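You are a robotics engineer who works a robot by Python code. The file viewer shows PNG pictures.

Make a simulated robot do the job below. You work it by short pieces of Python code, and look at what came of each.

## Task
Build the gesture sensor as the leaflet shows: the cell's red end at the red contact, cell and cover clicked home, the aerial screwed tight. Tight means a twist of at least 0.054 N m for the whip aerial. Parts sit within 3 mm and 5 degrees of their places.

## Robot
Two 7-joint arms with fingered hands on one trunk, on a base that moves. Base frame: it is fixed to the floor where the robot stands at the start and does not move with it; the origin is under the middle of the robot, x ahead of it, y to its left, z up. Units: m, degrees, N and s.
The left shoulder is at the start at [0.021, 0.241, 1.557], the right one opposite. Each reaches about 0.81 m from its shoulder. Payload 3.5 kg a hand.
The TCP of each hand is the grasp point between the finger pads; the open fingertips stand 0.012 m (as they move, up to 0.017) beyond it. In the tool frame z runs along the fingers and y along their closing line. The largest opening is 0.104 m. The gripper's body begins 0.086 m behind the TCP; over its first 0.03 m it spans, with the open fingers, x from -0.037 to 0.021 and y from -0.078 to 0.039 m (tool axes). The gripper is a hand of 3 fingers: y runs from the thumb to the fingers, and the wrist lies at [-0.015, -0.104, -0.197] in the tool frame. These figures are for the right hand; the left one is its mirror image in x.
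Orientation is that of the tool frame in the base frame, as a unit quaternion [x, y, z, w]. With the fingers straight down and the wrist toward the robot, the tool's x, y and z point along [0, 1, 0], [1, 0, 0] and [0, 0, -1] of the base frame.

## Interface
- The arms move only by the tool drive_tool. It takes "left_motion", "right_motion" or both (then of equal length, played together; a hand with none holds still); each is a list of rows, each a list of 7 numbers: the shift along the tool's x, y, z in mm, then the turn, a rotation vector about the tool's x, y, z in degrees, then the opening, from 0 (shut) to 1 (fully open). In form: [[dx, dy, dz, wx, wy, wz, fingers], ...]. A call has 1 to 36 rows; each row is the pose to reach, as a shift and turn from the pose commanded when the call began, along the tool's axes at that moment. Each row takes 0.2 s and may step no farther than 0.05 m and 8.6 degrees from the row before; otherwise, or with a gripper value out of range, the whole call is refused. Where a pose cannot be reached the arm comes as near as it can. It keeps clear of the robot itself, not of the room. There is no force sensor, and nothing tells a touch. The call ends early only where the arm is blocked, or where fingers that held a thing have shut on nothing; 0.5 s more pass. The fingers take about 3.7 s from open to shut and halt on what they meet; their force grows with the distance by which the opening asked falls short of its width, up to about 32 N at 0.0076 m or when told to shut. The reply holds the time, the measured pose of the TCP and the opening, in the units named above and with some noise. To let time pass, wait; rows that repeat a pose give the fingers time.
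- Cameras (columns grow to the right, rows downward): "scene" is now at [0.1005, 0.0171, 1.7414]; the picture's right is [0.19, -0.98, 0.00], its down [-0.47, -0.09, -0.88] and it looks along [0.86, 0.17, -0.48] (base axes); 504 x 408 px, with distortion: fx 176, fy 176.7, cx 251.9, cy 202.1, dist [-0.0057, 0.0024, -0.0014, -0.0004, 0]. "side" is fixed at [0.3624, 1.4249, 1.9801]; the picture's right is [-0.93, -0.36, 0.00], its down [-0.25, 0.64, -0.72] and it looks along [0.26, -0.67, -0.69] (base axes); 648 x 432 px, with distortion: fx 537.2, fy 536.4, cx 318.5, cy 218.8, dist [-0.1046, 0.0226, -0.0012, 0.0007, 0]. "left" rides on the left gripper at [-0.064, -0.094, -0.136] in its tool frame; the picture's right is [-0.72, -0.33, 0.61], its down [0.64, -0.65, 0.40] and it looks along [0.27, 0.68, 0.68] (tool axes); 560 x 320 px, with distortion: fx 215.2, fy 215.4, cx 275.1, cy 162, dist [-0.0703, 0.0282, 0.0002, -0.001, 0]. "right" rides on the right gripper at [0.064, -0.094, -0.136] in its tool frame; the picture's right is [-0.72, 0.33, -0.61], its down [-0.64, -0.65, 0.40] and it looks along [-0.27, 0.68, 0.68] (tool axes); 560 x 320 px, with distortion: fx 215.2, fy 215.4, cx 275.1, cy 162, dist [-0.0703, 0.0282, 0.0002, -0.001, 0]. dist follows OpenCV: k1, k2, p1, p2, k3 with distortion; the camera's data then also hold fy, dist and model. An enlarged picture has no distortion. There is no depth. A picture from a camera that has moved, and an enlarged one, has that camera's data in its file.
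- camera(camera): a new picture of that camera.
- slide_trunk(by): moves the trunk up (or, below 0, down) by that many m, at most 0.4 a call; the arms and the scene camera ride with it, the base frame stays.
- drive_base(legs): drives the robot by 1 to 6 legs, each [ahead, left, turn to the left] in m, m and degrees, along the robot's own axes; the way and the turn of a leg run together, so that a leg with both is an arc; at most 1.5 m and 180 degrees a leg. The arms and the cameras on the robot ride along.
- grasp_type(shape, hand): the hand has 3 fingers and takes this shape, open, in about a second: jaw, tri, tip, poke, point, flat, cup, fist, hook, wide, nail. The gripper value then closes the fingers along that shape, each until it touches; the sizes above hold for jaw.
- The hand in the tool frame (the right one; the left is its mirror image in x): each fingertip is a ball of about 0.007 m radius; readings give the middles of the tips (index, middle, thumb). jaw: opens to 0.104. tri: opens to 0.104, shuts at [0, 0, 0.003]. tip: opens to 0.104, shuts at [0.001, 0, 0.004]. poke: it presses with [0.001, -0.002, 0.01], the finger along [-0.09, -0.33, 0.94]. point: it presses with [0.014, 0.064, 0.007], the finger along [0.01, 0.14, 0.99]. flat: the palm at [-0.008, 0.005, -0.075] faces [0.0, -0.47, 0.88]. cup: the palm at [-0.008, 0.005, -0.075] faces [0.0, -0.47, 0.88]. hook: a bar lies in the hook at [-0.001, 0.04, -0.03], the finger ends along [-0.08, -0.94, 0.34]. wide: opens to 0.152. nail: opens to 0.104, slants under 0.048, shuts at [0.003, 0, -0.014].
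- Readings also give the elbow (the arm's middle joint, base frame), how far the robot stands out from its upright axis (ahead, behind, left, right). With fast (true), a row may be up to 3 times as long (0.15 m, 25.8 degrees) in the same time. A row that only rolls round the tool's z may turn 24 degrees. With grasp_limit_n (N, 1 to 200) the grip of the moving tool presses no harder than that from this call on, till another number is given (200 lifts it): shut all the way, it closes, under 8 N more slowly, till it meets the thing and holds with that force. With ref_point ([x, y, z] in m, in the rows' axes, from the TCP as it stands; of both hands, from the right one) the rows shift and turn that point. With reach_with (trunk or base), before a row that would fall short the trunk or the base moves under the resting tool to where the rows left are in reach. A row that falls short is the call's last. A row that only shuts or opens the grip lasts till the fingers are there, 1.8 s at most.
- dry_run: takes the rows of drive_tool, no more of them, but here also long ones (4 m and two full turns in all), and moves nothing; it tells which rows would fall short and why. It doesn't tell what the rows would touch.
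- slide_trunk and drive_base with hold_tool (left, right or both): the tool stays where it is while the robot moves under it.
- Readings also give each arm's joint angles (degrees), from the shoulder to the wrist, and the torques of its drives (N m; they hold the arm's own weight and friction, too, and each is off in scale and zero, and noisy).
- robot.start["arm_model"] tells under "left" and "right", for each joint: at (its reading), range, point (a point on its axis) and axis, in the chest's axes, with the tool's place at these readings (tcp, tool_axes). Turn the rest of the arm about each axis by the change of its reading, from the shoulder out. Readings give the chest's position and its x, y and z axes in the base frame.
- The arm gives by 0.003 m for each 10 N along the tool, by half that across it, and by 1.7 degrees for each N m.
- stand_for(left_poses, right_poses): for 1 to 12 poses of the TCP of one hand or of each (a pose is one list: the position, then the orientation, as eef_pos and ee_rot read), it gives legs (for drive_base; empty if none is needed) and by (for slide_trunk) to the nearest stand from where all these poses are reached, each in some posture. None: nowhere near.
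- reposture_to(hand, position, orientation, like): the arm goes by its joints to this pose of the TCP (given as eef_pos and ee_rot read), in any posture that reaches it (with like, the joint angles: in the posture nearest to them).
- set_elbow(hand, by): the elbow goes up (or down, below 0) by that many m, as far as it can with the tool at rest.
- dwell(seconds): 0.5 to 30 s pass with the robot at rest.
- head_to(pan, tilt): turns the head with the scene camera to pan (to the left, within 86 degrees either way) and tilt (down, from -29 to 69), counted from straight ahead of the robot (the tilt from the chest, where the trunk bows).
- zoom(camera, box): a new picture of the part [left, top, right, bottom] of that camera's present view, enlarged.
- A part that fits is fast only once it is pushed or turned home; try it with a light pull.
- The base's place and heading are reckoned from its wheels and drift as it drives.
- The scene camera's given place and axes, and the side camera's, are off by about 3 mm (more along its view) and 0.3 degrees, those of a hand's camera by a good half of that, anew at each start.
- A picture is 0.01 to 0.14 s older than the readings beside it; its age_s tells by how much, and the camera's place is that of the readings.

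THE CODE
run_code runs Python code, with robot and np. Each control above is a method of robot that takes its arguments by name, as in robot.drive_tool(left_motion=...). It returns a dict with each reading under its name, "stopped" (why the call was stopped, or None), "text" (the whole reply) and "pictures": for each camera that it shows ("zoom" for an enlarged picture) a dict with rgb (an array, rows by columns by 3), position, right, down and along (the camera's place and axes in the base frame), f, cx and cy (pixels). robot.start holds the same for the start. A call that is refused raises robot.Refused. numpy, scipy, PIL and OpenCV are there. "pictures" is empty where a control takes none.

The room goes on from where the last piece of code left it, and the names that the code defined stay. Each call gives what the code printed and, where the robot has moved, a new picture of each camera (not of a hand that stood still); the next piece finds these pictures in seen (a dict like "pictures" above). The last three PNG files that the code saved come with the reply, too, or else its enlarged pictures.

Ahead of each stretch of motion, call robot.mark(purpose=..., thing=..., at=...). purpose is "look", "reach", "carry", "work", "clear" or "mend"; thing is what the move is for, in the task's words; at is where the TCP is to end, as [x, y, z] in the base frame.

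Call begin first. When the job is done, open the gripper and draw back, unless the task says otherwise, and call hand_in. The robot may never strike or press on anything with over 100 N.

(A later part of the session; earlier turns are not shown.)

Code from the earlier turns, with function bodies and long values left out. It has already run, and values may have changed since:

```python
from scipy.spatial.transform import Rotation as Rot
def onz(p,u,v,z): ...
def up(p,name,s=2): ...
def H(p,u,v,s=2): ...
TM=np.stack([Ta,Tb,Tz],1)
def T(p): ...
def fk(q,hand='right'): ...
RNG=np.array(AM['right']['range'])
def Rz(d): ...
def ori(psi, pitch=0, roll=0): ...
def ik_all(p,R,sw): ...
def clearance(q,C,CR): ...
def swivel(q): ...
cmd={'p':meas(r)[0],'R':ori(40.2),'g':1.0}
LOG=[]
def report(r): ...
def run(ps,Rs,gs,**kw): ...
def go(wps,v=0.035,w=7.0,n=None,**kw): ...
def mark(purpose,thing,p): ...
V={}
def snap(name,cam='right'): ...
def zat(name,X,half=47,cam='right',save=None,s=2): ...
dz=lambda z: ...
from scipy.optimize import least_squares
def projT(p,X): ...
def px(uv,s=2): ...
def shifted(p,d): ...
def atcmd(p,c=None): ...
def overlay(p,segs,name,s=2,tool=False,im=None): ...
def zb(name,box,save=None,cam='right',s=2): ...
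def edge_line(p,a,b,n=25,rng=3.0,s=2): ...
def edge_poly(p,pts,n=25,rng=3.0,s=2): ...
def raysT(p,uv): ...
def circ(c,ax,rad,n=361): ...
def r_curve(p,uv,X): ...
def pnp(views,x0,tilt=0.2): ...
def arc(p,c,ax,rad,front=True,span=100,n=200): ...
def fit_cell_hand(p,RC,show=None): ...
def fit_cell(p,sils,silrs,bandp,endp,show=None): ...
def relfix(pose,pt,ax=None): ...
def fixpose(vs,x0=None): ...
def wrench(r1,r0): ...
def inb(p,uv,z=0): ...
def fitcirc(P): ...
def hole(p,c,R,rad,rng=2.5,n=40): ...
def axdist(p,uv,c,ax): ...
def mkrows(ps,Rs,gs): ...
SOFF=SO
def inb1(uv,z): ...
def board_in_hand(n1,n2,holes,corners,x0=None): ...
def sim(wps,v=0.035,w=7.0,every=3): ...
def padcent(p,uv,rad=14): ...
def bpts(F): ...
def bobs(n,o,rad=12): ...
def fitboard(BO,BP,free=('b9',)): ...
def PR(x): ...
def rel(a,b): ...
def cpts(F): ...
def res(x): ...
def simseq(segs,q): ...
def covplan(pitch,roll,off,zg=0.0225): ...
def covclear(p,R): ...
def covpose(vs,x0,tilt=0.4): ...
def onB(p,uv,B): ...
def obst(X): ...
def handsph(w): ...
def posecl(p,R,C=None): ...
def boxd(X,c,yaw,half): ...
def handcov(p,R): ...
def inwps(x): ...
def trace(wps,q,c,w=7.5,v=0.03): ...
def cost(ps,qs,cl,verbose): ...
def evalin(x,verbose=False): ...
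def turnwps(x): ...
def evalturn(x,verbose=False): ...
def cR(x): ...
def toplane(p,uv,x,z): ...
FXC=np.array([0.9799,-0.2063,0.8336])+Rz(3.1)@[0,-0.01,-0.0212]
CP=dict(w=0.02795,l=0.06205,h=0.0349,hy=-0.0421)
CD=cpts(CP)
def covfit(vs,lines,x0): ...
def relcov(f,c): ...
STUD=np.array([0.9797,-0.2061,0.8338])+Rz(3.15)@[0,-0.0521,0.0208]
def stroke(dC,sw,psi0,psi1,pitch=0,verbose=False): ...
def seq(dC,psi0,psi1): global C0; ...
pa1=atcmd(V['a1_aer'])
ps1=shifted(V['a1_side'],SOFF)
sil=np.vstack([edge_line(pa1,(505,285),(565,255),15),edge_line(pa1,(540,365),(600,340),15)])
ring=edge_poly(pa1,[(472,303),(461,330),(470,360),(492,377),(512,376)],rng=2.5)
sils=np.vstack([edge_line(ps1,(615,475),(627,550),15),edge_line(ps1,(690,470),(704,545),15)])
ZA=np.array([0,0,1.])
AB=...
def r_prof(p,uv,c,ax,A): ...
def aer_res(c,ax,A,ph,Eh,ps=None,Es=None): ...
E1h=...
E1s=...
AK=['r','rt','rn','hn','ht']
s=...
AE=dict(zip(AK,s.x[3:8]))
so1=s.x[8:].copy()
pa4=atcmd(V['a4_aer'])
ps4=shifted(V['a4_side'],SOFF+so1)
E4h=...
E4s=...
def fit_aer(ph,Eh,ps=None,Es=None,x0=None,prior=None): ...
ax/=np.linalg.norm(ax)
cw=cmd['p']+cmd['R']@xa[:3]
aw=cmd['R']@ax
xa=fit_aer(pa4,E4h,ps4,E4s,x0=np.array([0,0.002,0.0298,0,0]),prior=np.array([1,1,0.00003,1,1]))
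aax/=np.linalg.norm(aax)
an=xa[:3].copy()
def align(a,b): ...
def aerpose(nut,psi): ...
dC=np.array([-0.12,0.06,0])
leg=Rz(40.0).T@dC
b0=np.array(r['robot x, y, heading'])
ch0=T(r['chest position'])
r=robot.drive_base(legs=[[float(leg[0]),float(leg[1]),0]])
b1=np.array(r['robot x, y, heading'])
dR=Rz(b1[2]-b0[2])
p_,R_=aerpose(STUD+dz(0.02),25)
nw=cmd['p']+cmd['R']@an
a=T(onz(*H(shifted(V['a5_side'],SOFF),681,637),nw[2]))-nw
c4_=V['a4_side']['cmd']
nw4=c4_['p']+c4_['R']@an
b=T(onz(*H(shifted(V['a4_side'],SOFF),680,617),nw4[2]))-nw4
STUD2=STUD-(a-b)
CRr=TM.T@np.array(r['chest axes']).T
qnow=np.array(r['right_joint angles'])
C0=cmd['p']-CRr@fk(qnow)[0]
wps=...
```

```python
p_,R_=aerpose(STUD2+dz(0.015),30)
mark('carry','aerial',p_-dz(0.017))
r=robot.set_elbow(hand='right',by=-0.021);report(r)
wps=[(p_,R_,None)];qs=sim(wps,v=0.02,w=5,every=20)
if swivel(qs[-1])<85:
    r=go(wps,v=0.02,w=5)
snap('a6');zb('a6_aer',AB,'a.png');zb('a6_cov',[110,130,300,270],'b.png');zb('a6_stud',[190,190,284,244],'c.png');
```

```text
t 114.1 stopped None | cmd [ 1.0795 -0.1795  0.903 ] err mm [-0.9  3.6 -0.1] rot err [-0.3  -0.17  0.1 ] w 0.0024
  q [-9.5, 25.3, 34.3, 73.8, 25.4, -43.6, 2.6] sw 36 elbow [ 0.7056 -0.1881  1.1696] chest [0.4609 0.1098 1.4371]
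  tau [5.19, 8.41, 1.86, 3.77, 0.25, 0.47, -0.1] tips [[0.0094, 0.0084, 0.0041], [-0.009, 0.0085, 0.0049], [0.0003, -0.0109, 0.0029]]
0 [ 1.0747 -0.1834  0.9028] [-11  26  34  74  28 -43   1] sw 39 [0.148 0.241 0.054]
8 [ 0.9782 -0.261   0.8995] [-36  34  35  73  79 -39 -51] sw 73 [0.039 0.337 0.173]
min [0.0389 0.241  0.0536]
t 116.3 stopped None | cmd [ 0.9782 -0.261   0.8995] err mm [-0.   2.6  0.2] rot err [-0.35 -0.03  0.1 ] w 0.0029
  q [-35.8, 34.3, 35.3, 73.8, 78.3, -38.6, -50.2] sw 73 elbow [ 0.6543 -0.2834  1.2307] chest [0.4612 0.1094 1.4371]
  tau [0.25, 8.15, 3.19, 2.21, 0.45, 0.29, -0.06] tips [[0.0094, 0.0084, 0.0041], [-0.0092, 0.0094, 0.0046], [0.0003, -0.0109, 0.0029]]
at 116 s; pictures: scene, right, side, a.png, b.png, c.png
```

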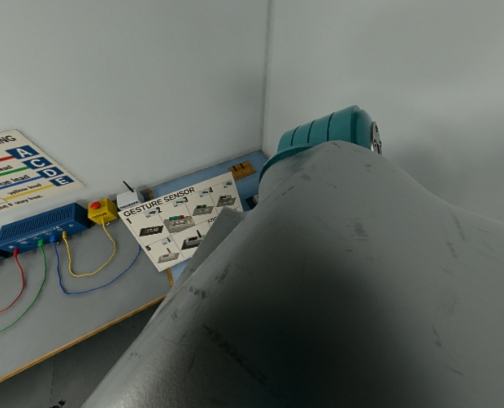

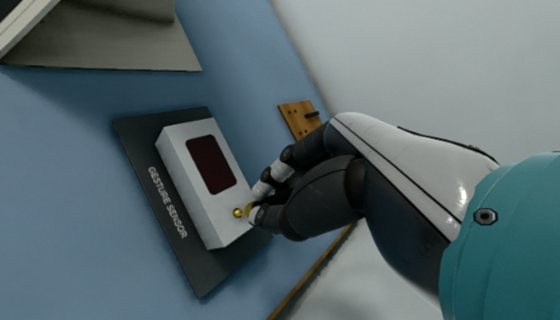

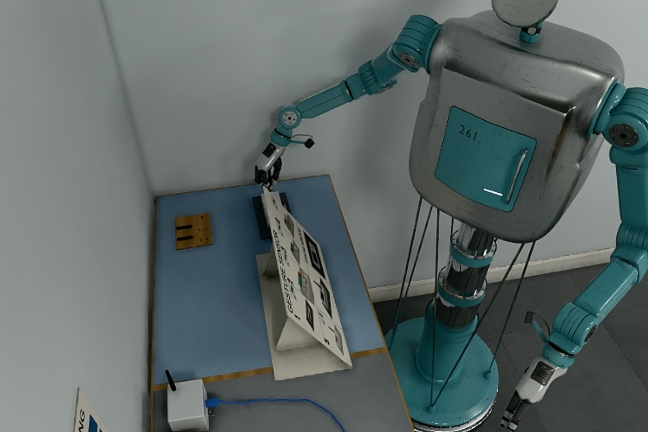

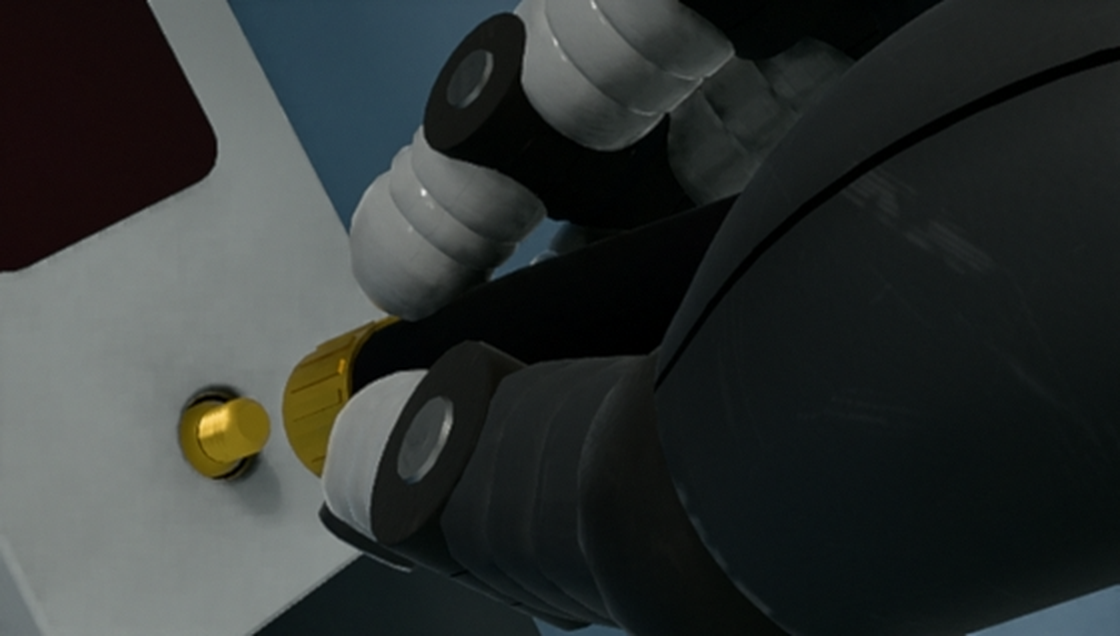

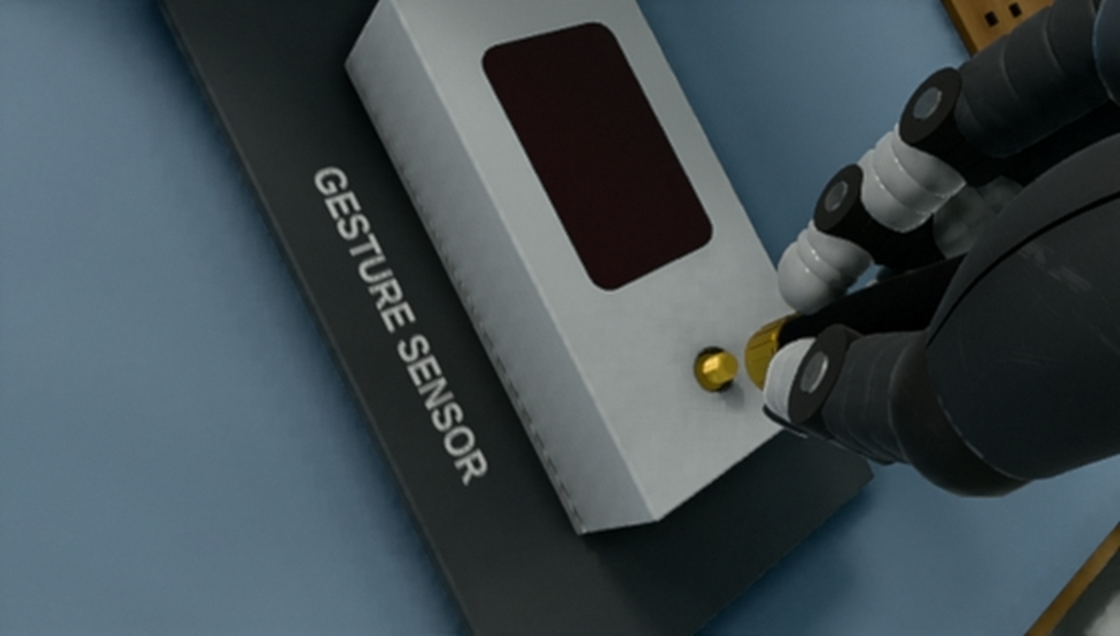

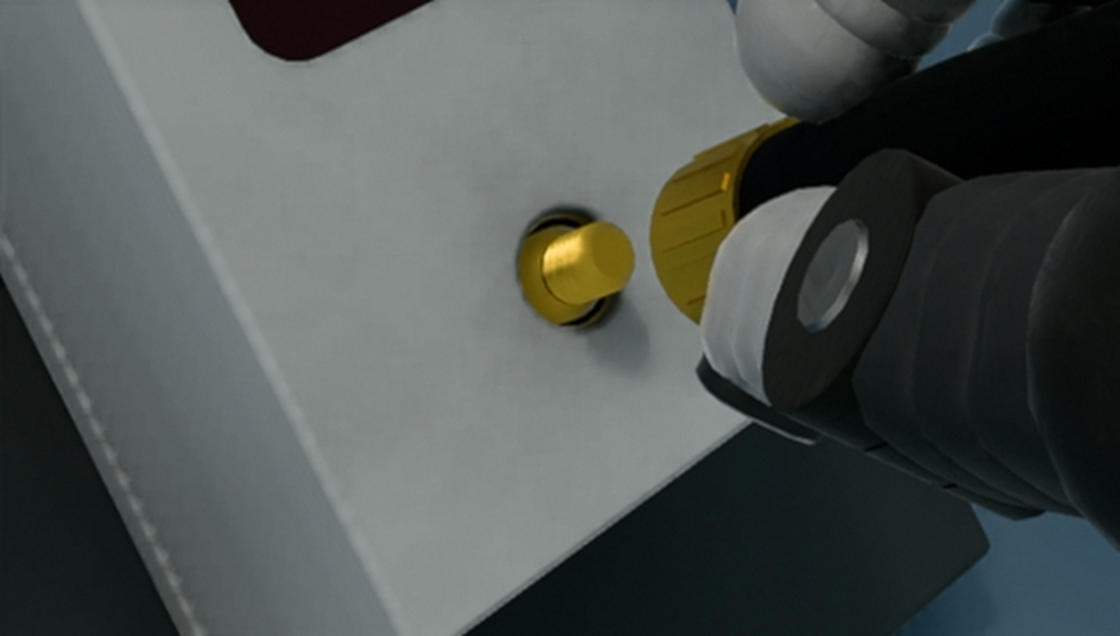

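```python
def covfit(vs,lines,x0):
    Ls=[(p,edge_line(p,a,b),k) for p,k,a,b in lines];WN={'xm':(0,-0.0171),'xp':(0,0.0171),'yw':(1,0.0441),'yh':(1,-0.0163)}
    def res(x):
        R=cR(x);out=[(projT(p,np.array([CD[k] for k in o])@R.T+x[:3])-px(list(o.values()))).ravel() for p,o in vs]
        for p,uv,k in Ls: out.append((toplane(p,uv,x,CP['h']+0.0002)[:,WN[k][0]]-WN[k][1])*p['f']/0.18*0.3)
        return np.concatenate(out+[x[3:5]/0.6])
    s=least_squares(res,x0,x_scale='jac',loss='soft_l1');print('cover',s.x,np.round(s.fun[:10],1),np.std(s.fun));return s.x
CD['stud']=np.array([0,-0.0421,0.042]);CD['fmw']=np.array([-0.0281,0.0622,-0.002]);CD['fmh']=np.array([-0.0281,-0.0622,-0.002])
pc6=atcmd(V['a6_cov']);pst=atcmd(V['a6_stud']);pa6=atcmd(V['a6_aer'])
c8=covfit([(pc6,{'tmh':(658,522),'fmw':(343,66),'fmh':(579,535)}),(pst,{'stud':(608,252)})],[(pc6,'xm',(488,85),(585,270)),(pc6,'xp',(620,42),(706,213)),(pc6,'yw',(503,44),(582,24)),(pc6,'yh',(625,286),(700,247))],np.r_[FXC,0,0,3.1])
STUD3=c8[:3]+cR(c8)@CD['stud'];STUD3=T(onz(*H(pst,608,252),STUD3[2]));print(STUD3)
E6={'sil':np.vstack([edge_line(pa6,(445,306),(520,268),20),edge_line(pa6,(530,264),(555,255),6),edge_line(pa6,(700,206),(732,196),10)]),'ring':edge_poly(pa6,[(392,324),(369,340),(356,365),(354,388)],rng=2.5),'bot':edge_poly(pa6,[(306,357),(289,378),(282,410),(290,444),(311,472)],rng=2.5)}
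xa6=fit_aer(pa6,E6,x0=xa,prior=np.array([0.0003,0.0003,0.00003,0.003,0.003]))
aax=np.r_[xa6[3:5],-1];aax/=np.linalg.norm(aax);an=xa6[:3].copy();print((cmd['p']+cmd['R']@an-STUD3)*1000,np.degrees(cmd['R']@aax))
```

```text
cover [ 0.9794 -0.2166  0.8125  0.1762  0.232   2.6911] [-2.3 -0.2  0.7 -3.   0.7  0.4  0.7 -0.9  0.  -0. ] 0.4114004581881699
[ 0.9813 -0.2589  0.8544]
nut [-1.3128  3.8558 29.7997] lean [-1.4099 -2.2652] side off [0. 0. 0.] 0.6602989008343196
[ 0.2192 -2.6301 15.1911] [-0.0447  0.037  57.2958]
at 116 s; pictures: none, as the robot has not moved
```

```python
rfree=r
pp=[aerpose(STUD3+dz(z),30) for z in (0.012,0.008,0.005,0.002,0.0,-0.0015,-0.003)]
r=run([a for a,b in pp],[b for a,b in pp],[0]*len(pp));print(wrench(r,rfree))
zb('a7_aer',AB,'a.png');zb('a7_cov',[110,110,300,270],'b.png');zb('a7_stud',[190,190,284,244],'c.png');
```

```text
t 118.0 stopped None | cmd [ 0.978  -0.2584  0.8813] err mm [0.8 1.9 0.8] rot err [-0.38 -0.07  0.1 ] w 0.0023
  q [-32.5, 33.6, 33.6, 69.6, 79.1, -37.6, -53.8] sw 72 elbow [ 0.6615 -0.2725  1.2246] chest [0.4612 0.1094 1.4371]
  tau [0.22, 7.84, 2.86, 1.52, 0.58, 0.22, -0.13] tips [[0.0094, 0.0084, 0.0041], [-0.0091, 0.0102, 0.0048], [-0.0001, -0.0102, 0.0034]]
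(array([-0.2002, -0.2381,  1.5901]), array([ 0.0275,  0.1419,  0.0712, -0.4619,  0.1756, -0.0054, -0.0654]))
at 118 s; pictures: scene, right, side, a.png, b.png, c.png
```

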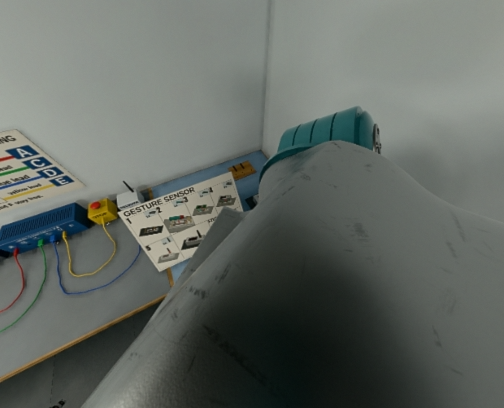

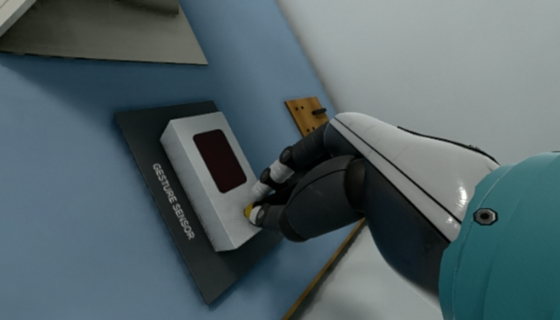

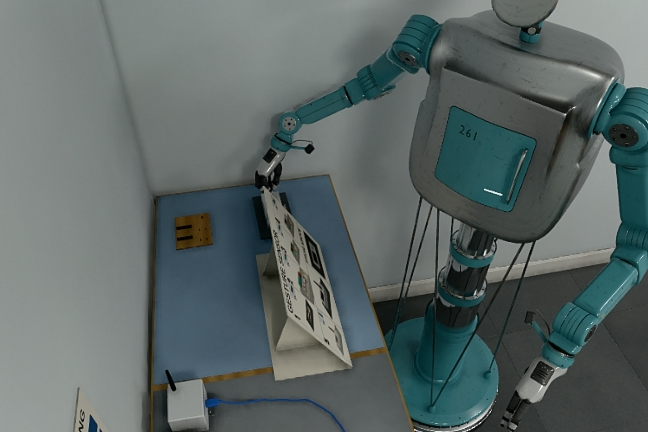

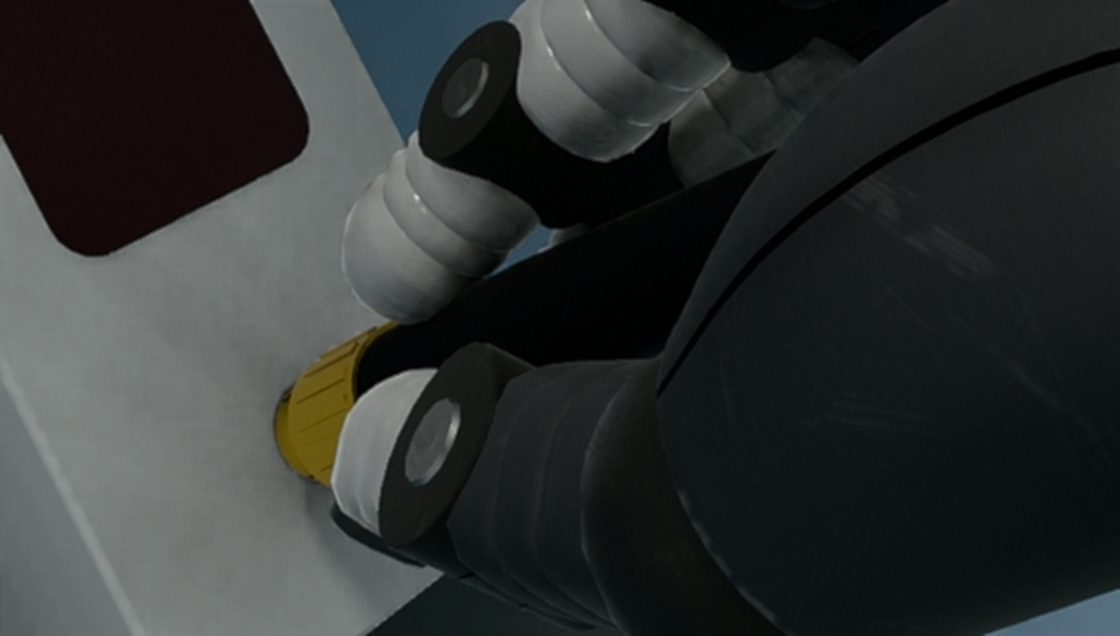

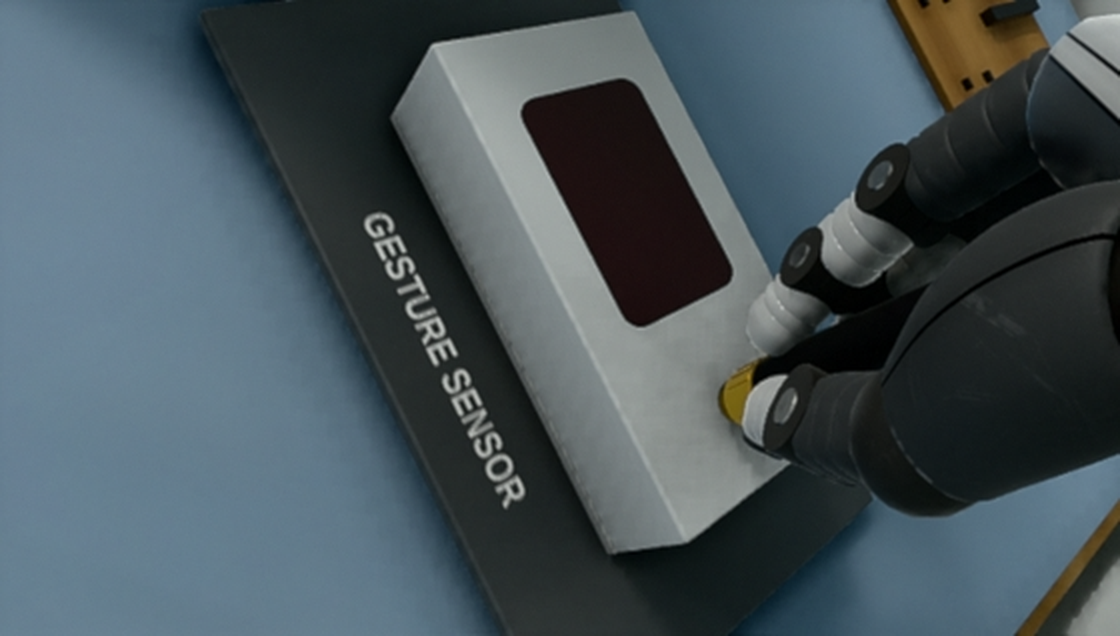

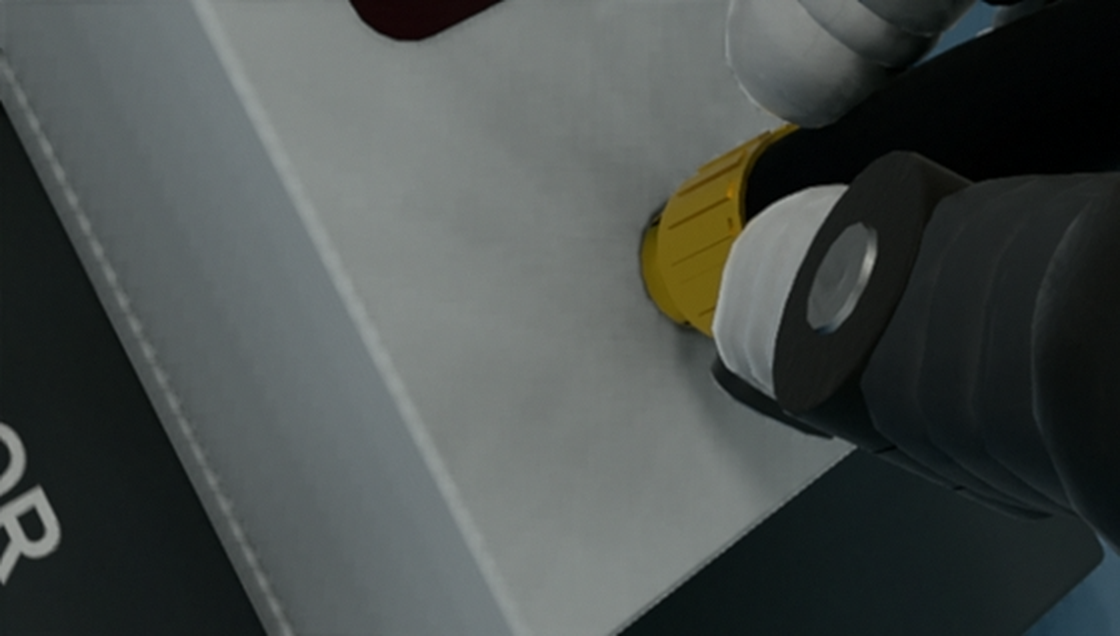

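```python
pc7=atcmd(V['a7_cov']);pa7=atcmd(V['a7_aer'])
c9=covfit([(pc7,{'tmh':(686,544),'fmw':(390,119),'fmh':(609,555),'tmw':(433,43),'tpw':(635,11)})],[(pc7,'xm',(526,132),(618,310)),(pc7,'xp',(644,97),(726,258)),(pc7,'yw',(540,97),(610,79)),(pc7,'yh',(655,322),(720,289))],c8)
S9=c9[:3]+cR(c9)@CD['stud'];print(S9-STUD3)
E7={'sil':np.vstack([edge_line(pa7,(445,306),(495,276),15),edge_line(pa7,(505,271),(578,236),15),edge_line(pa7,(690,187),(765,154),15)]),'ring':edge_poly(pa7,[(394,328),(372,343),(359,368),(357,394)],rng=2.5),'bot':edge_poly(pa7,[(308,366),(294,386),(288,415),(295,450),(315,478)],rng=2)}
xa7=fit_aer(pa7,E7,x0=xa6,prior=np.array([0.0003,0.0003,0.00006,0.02,0.02]))
ax7=np.r_[xa7[3:5],-1];ax7/=np.linalg.norm(ax7);print((cmd['p']+cmd['R']@xa7[:3]-S9)*1000,np.degrees(cmd['R']@ax7))
def aermodel(cw,aw): return [circ(cw,aw,AE['rn']),circ(cw+aw*AE['hn'],aw,AE['r']),circ(cw+aw*0.037,aw,AE['r']),circ(cw+aw*0.061,aw,(AE['r']+AE['rt'])/2),circ(cw+aw*0.085,aw,AE['rt'])]
overlay(pa7,aermodel(S9-dz(0.002),ZA),'a.png')
p=shifted(zat('a7_side',STUD+dz(0.045)-SOFF,half=36,cam='side'),SOFF);up(p,'c.png');overlay(p,aermodel(STUD-dz(0.002),ZA),'b.png');
```

```text
cover [ 0.979  -0.2173  0.8123 -0.0788  0.2359  2.7102] [-0.3 -0.8  0.8 -2.3  1.7  0.3 -0.4 -0.5 -0.2 -0. ] 0.3082078581490096
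[-0.0001 -0.0004 -0.    ]
nut [-2.4616  3.4673 29.8006] lean [ 1.4999 -1.3857] side off [0. 0. 0.] 0.9530029270996195
[ 0.3708 -0.7938 -2.9227] [-0.694   2.9557 57.2153]
at 118 s; pictures: a.png, c.png, b.png
```

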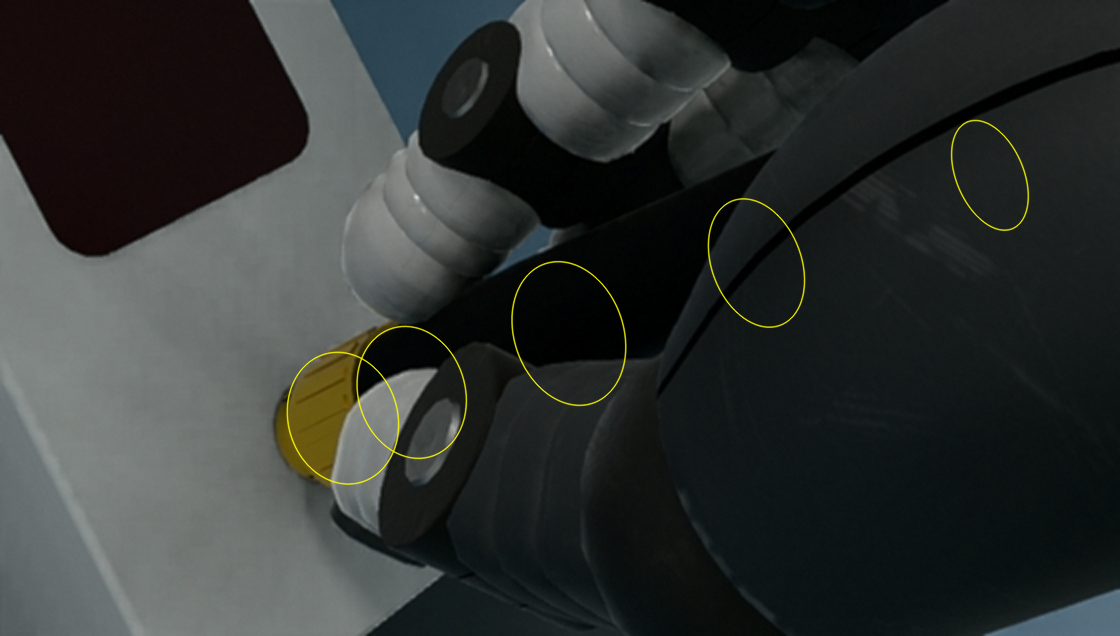

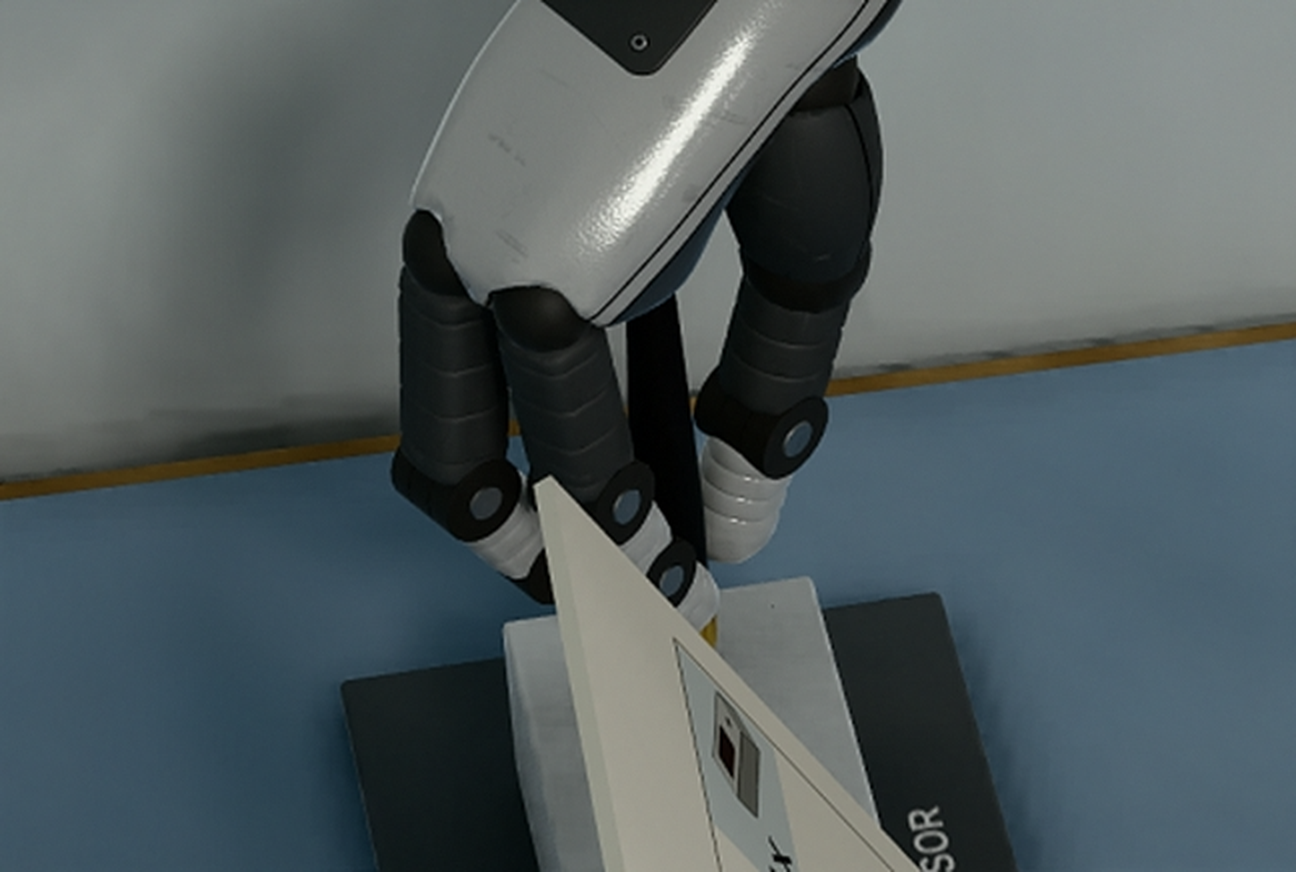

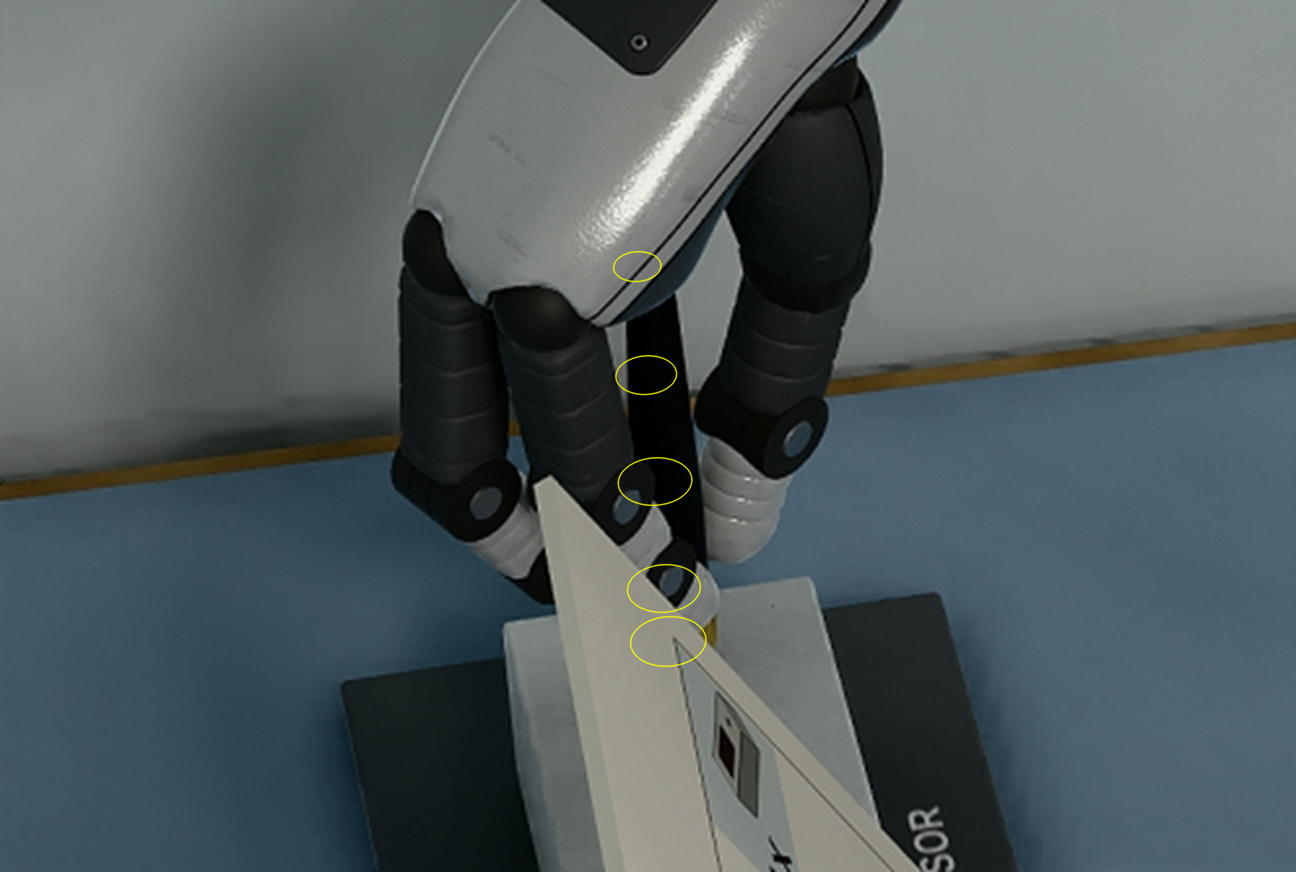

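```python
CAMOFF=np.array([0,0.0011,0.0005])
tipT=xa7[:3]+ax7*0.0255-CAMOFF;AXW=S9-cmd['R']@CAMOFF;LEAN=align(aax,np.array([0,0,-1.]))
ztip=(cmd['p']+cmd['R']@tipT)[2];print(tipT,AXW,ztip,(cmd['p']+cmd['R']@tipT-AXW)*1000)
def spose(psi,z,lean=None):
    R=ori(psi)@(LEAN if lean is None else lean);return np.r_[AXW[:2],z]-R@tipT,R
mark('work','aerial',spose(-145,ztip-0.002)[0])
pp=[spose(a,ztip+z) for a,z in ((30,-0.0003),(30,-0.001),(26,-0.0012),(18,-0.0013),(8,-0.0014),(0,-0.0015))]
r=run([a for a,b in pp],[b for a,b in pp],[0]*len(pp));print(wrench(r,rfree))
zb('a8_aer',AB,'a.png');zb('a8_cov',[110,110,300,270],'b.png');zat('a8_side',STUD+dz(0.045)-SOFF,half=36,cam='side',save='c.png');
```

```text
[-0.0018  0.0018  0.0038] [ 0.9803 -0.2598  0.8549] 0.8774549444271784 [ 0.062   0.5217 22.5415]
t 119.7 stopped None | cmd [ 0.9787 -0.2579  0.8798] err mm [-0.4  3.3 -0.1] rot err [-0.08  0.19 -0.05] w 0.0024
  q [-28.3, 21.5, 40.5, 80.4, 37.1, -38.0, -4.8] sw 55 elbow [ 0.6271 -0.2359  1.1898] chest [0.4613 0.1094 1.4371]
  tau [0.53, 6.49, 2.9, 2.73, 0.05, 0.28, -0.23] tips [[0.009, 0.0074, 0.0048], [-0.0091, 0.0102, 0.0048], [-0.0013, -0.01, 0.0036]]
(array([-0.3712,  1.0307,  1.0871]), array([ 0.6441, -1.6654, -0.4651,  0.9777, -0.2208,  0.0033, -0.1297]))
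at 120 s; pictures: scene, right, side, a.png, b.png, c.png
```

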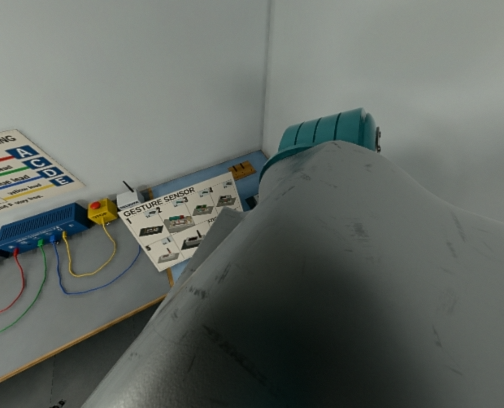

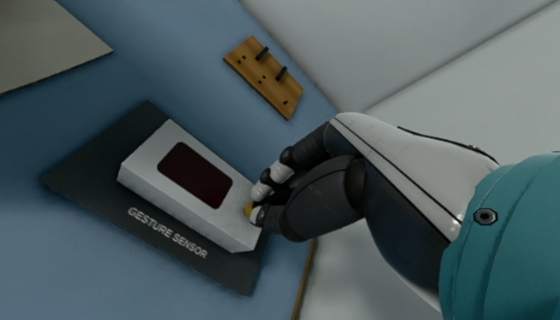

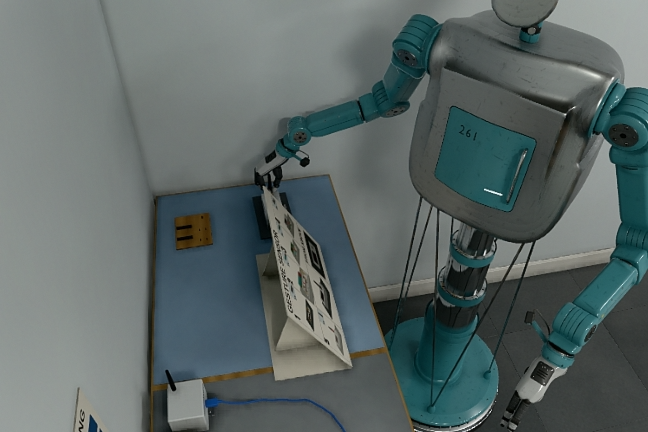

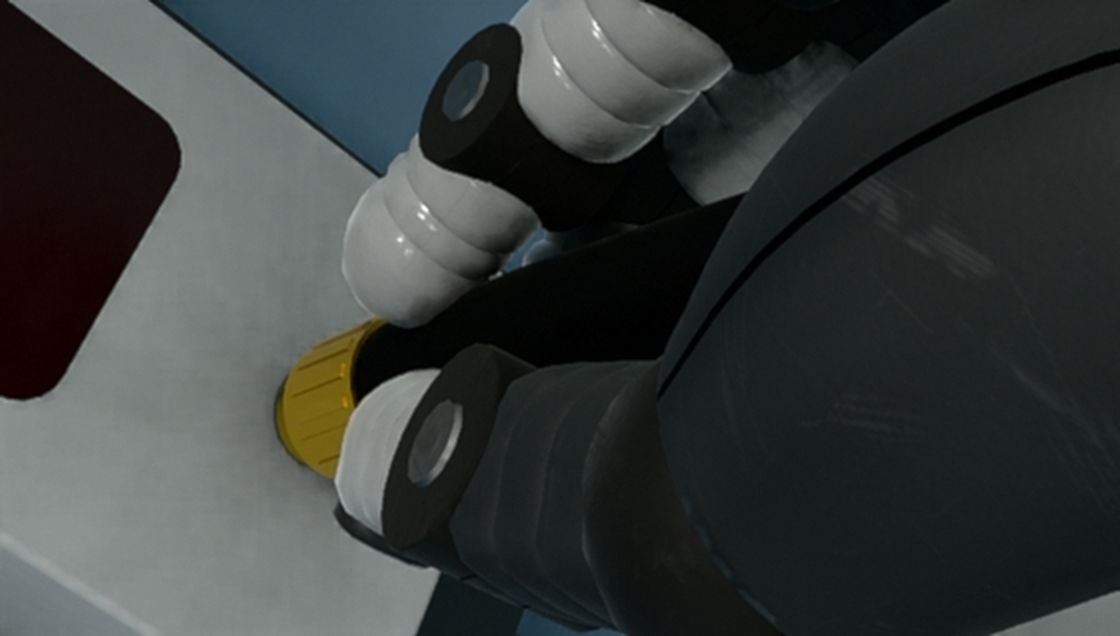

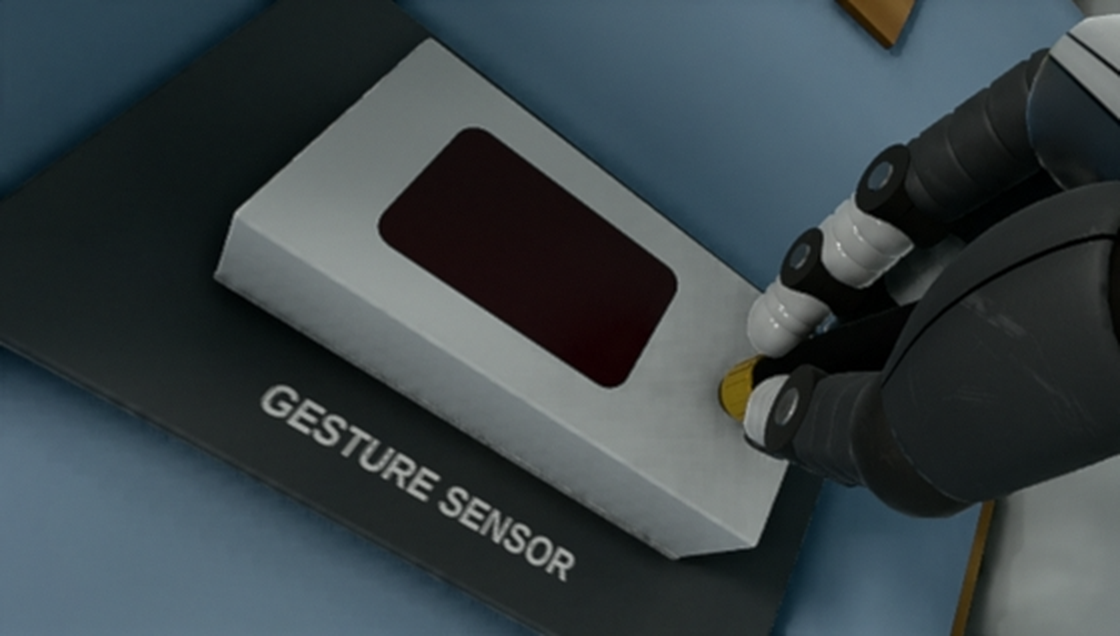

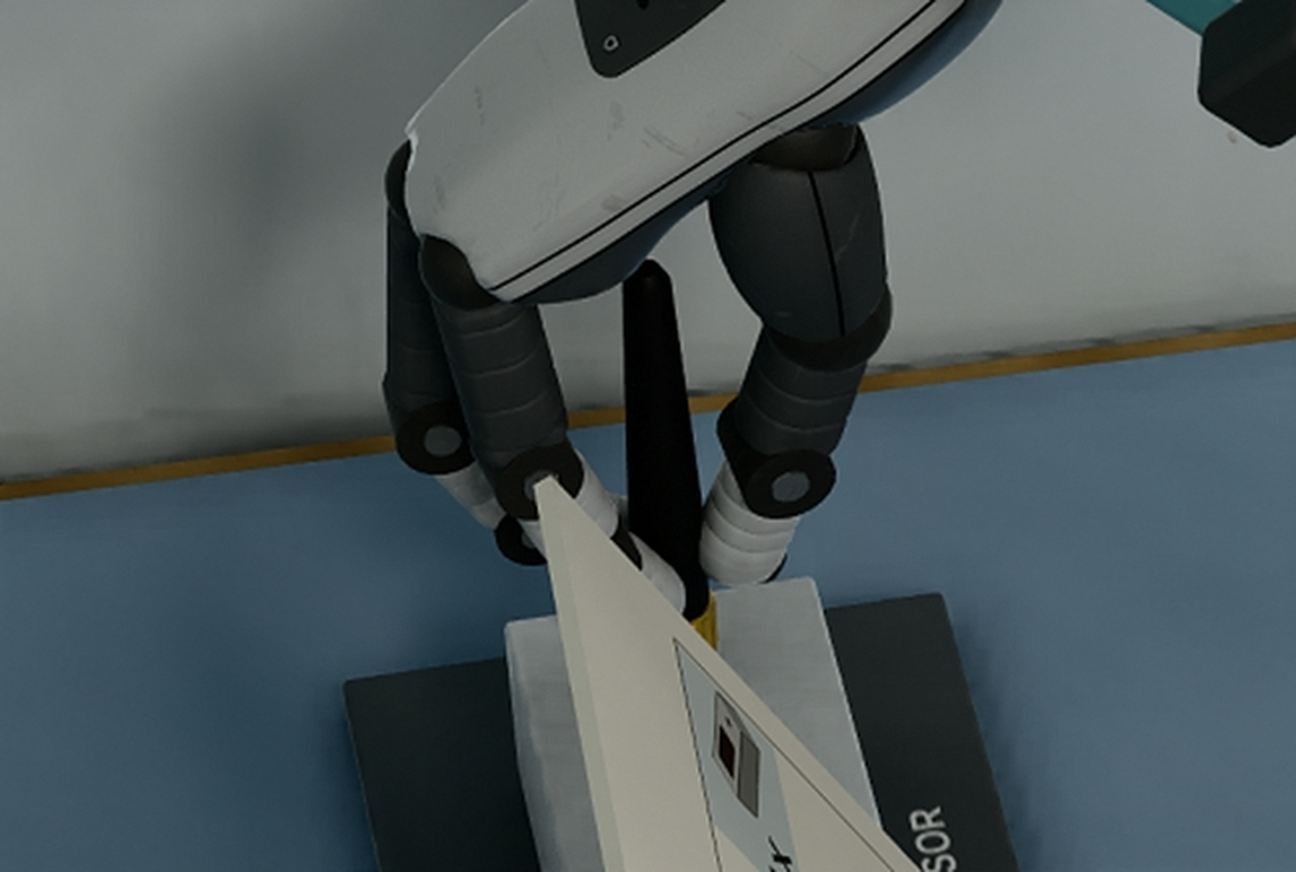

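```python
print(cmd, ztip)
zb('s0',AB,'a.png')
zb('s0n',[190,190,284,244],'b.png')
zat('n',STUD+dz(0.045)-SOFF,half=36,cam='side',save='c.png')
```

```text
{'p': array([ 0.9787, -0.2579,  0.8798]), 'R': array([[-0.0005,  0.9992, -0.0395],
       [ 0.9997, -0.0005, -0.0246],
       [-0.0246, -0.0395, -0.9989]]), 'g': 0.0} 0.8774549444271784
at 120 s; pictures: a.png, b.png, c.png
```

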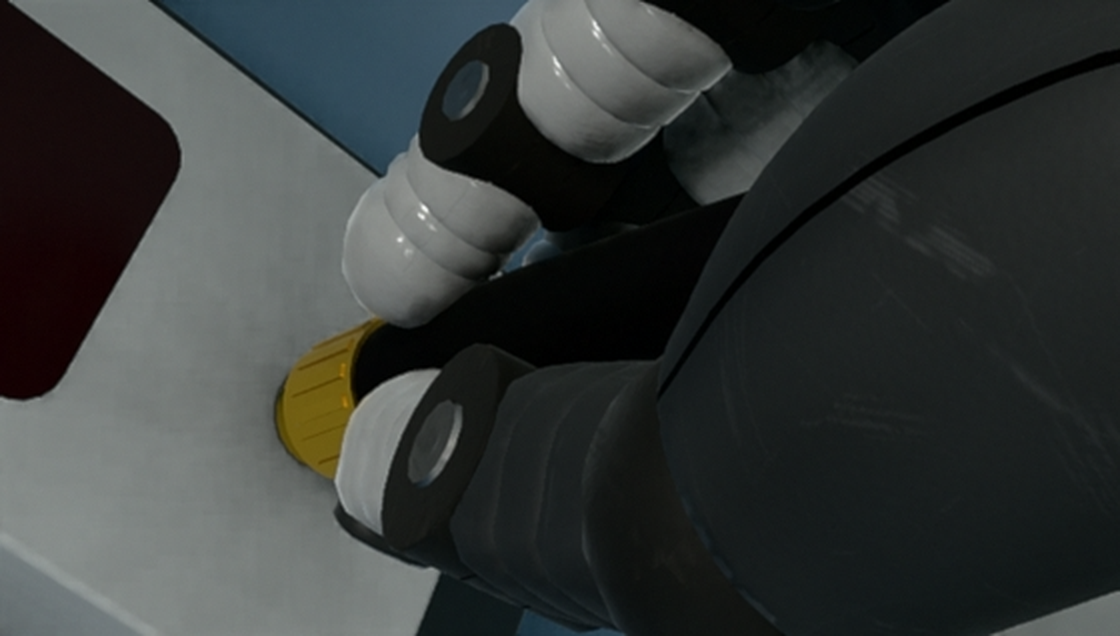

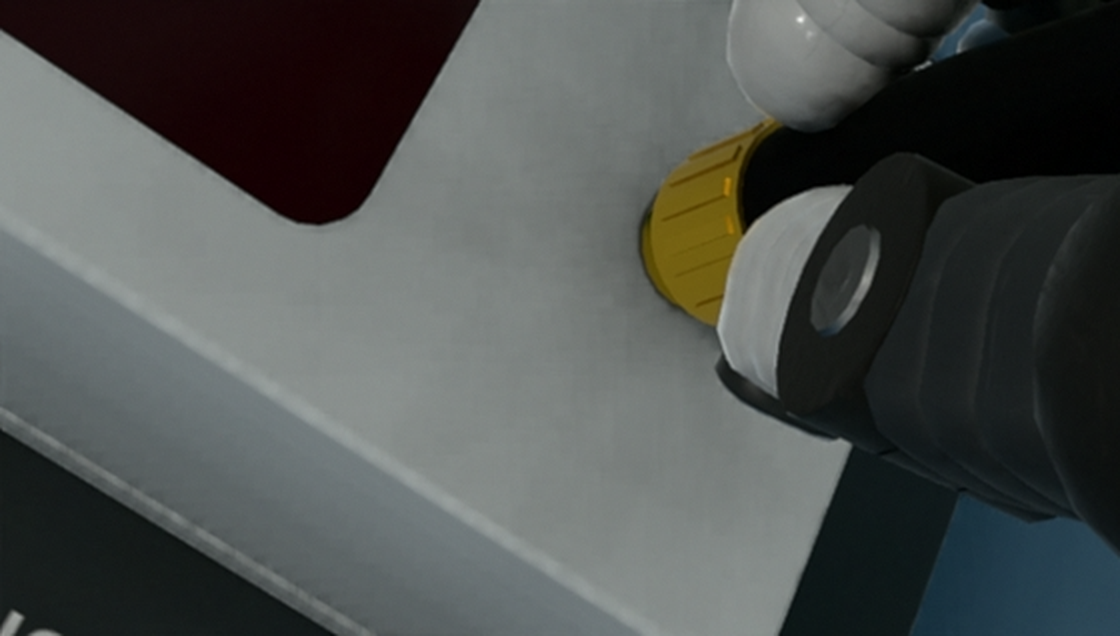

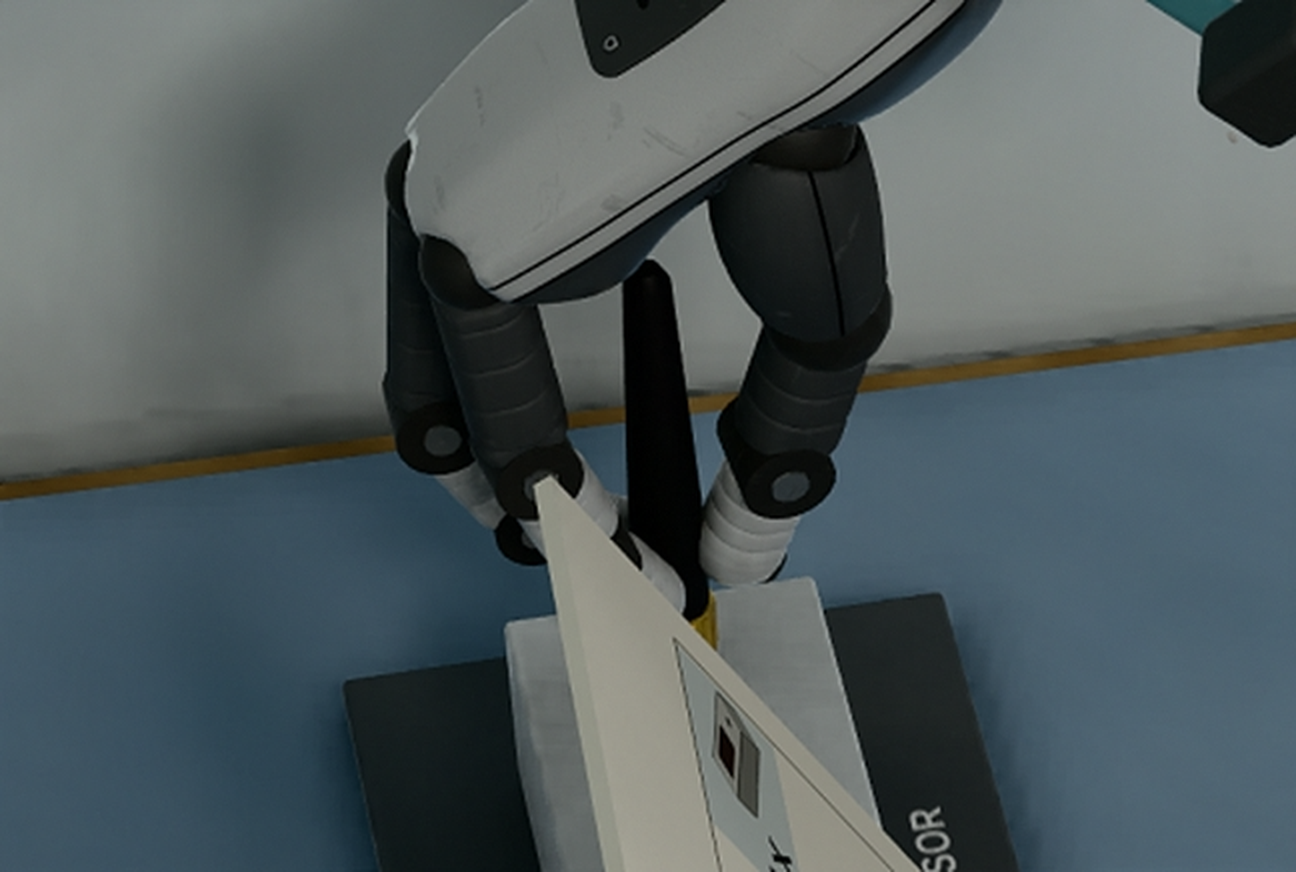

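```python
for c_,r_ in LOG[-5:]:
    print(np.round(c_['p'],4), r_['right_joint torques'])
z0=ztip-0.0015
psis=np.linspace(0,-72,11)[1:]
zs=z0-np.minimum(np.arange(1,11)/4,1)*0.0007-np.arange(1,11)/10*0.0003
pp=[spose(a,z) for a,z in zip(psis,zs)]
mark('work','aerial',spose(-145,zs[-1])[0])
r=run([a for a,b in pp],[b for a,b in pp],[0]*len(pp))
zcur=zs[-1]
zb('s1',[110,110,300,270],'a.png')
zb('s1n',[190,190,284,244],'b.png')
zat('n1',STUD+dz(0.045)-SOFF,half=36,cam='side',save='c.png')
```

```text
[ 1.2023 -0.238   0.835 ] [4.98, 7.97, 2.09, 3.23, 0.26, 0.55, -0.14]
[ 1.2023 -0.238   0.863 ] [3.92, 9.62, 2.4, 3.89, 0.3, 0.56, -0.11]
[ 0.9782 -0.261   0.8995] [0.25, 8.15, 3.19, 2.21, 0.45, 0.29, -0.06]
[ 0.978  -0.2584  0.8813] [0.22, 7.84, 2.86, 1.52, 0.58, 0.22, -0.13]
[ 0.9787 -0.2579  0.8798] [0.53, 6.49, 2.9, 2.73, 0.05, 0.28, -0.23]
t 122.3 stopped None | cmd [ 0.9816 -0.2577  0.8788] err mm [-0.5  2.7  1.1] rot err [-0.47 -0.34 -0.2 ] w 0.0035
  q [6.7, 2.2, 63.0, 79.2, -34.5, -63.5, 57.9] sw -7 elbow [ 0.6861 -0.0615  1.1368] chest [0.4612 0.1093 1.4371]
  tau [5.62, 5.25, -1.38, 3.1, -0.16, -0.17, -0.26] tips [[0.009, 0.0074, 0.0048], [-0.0081, 0.0103, 0.0049], [-0.0001, -0.0097, 0.0037]]
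at 122 s; pictures: scene, right, side, a.png, b.png, c.png
```

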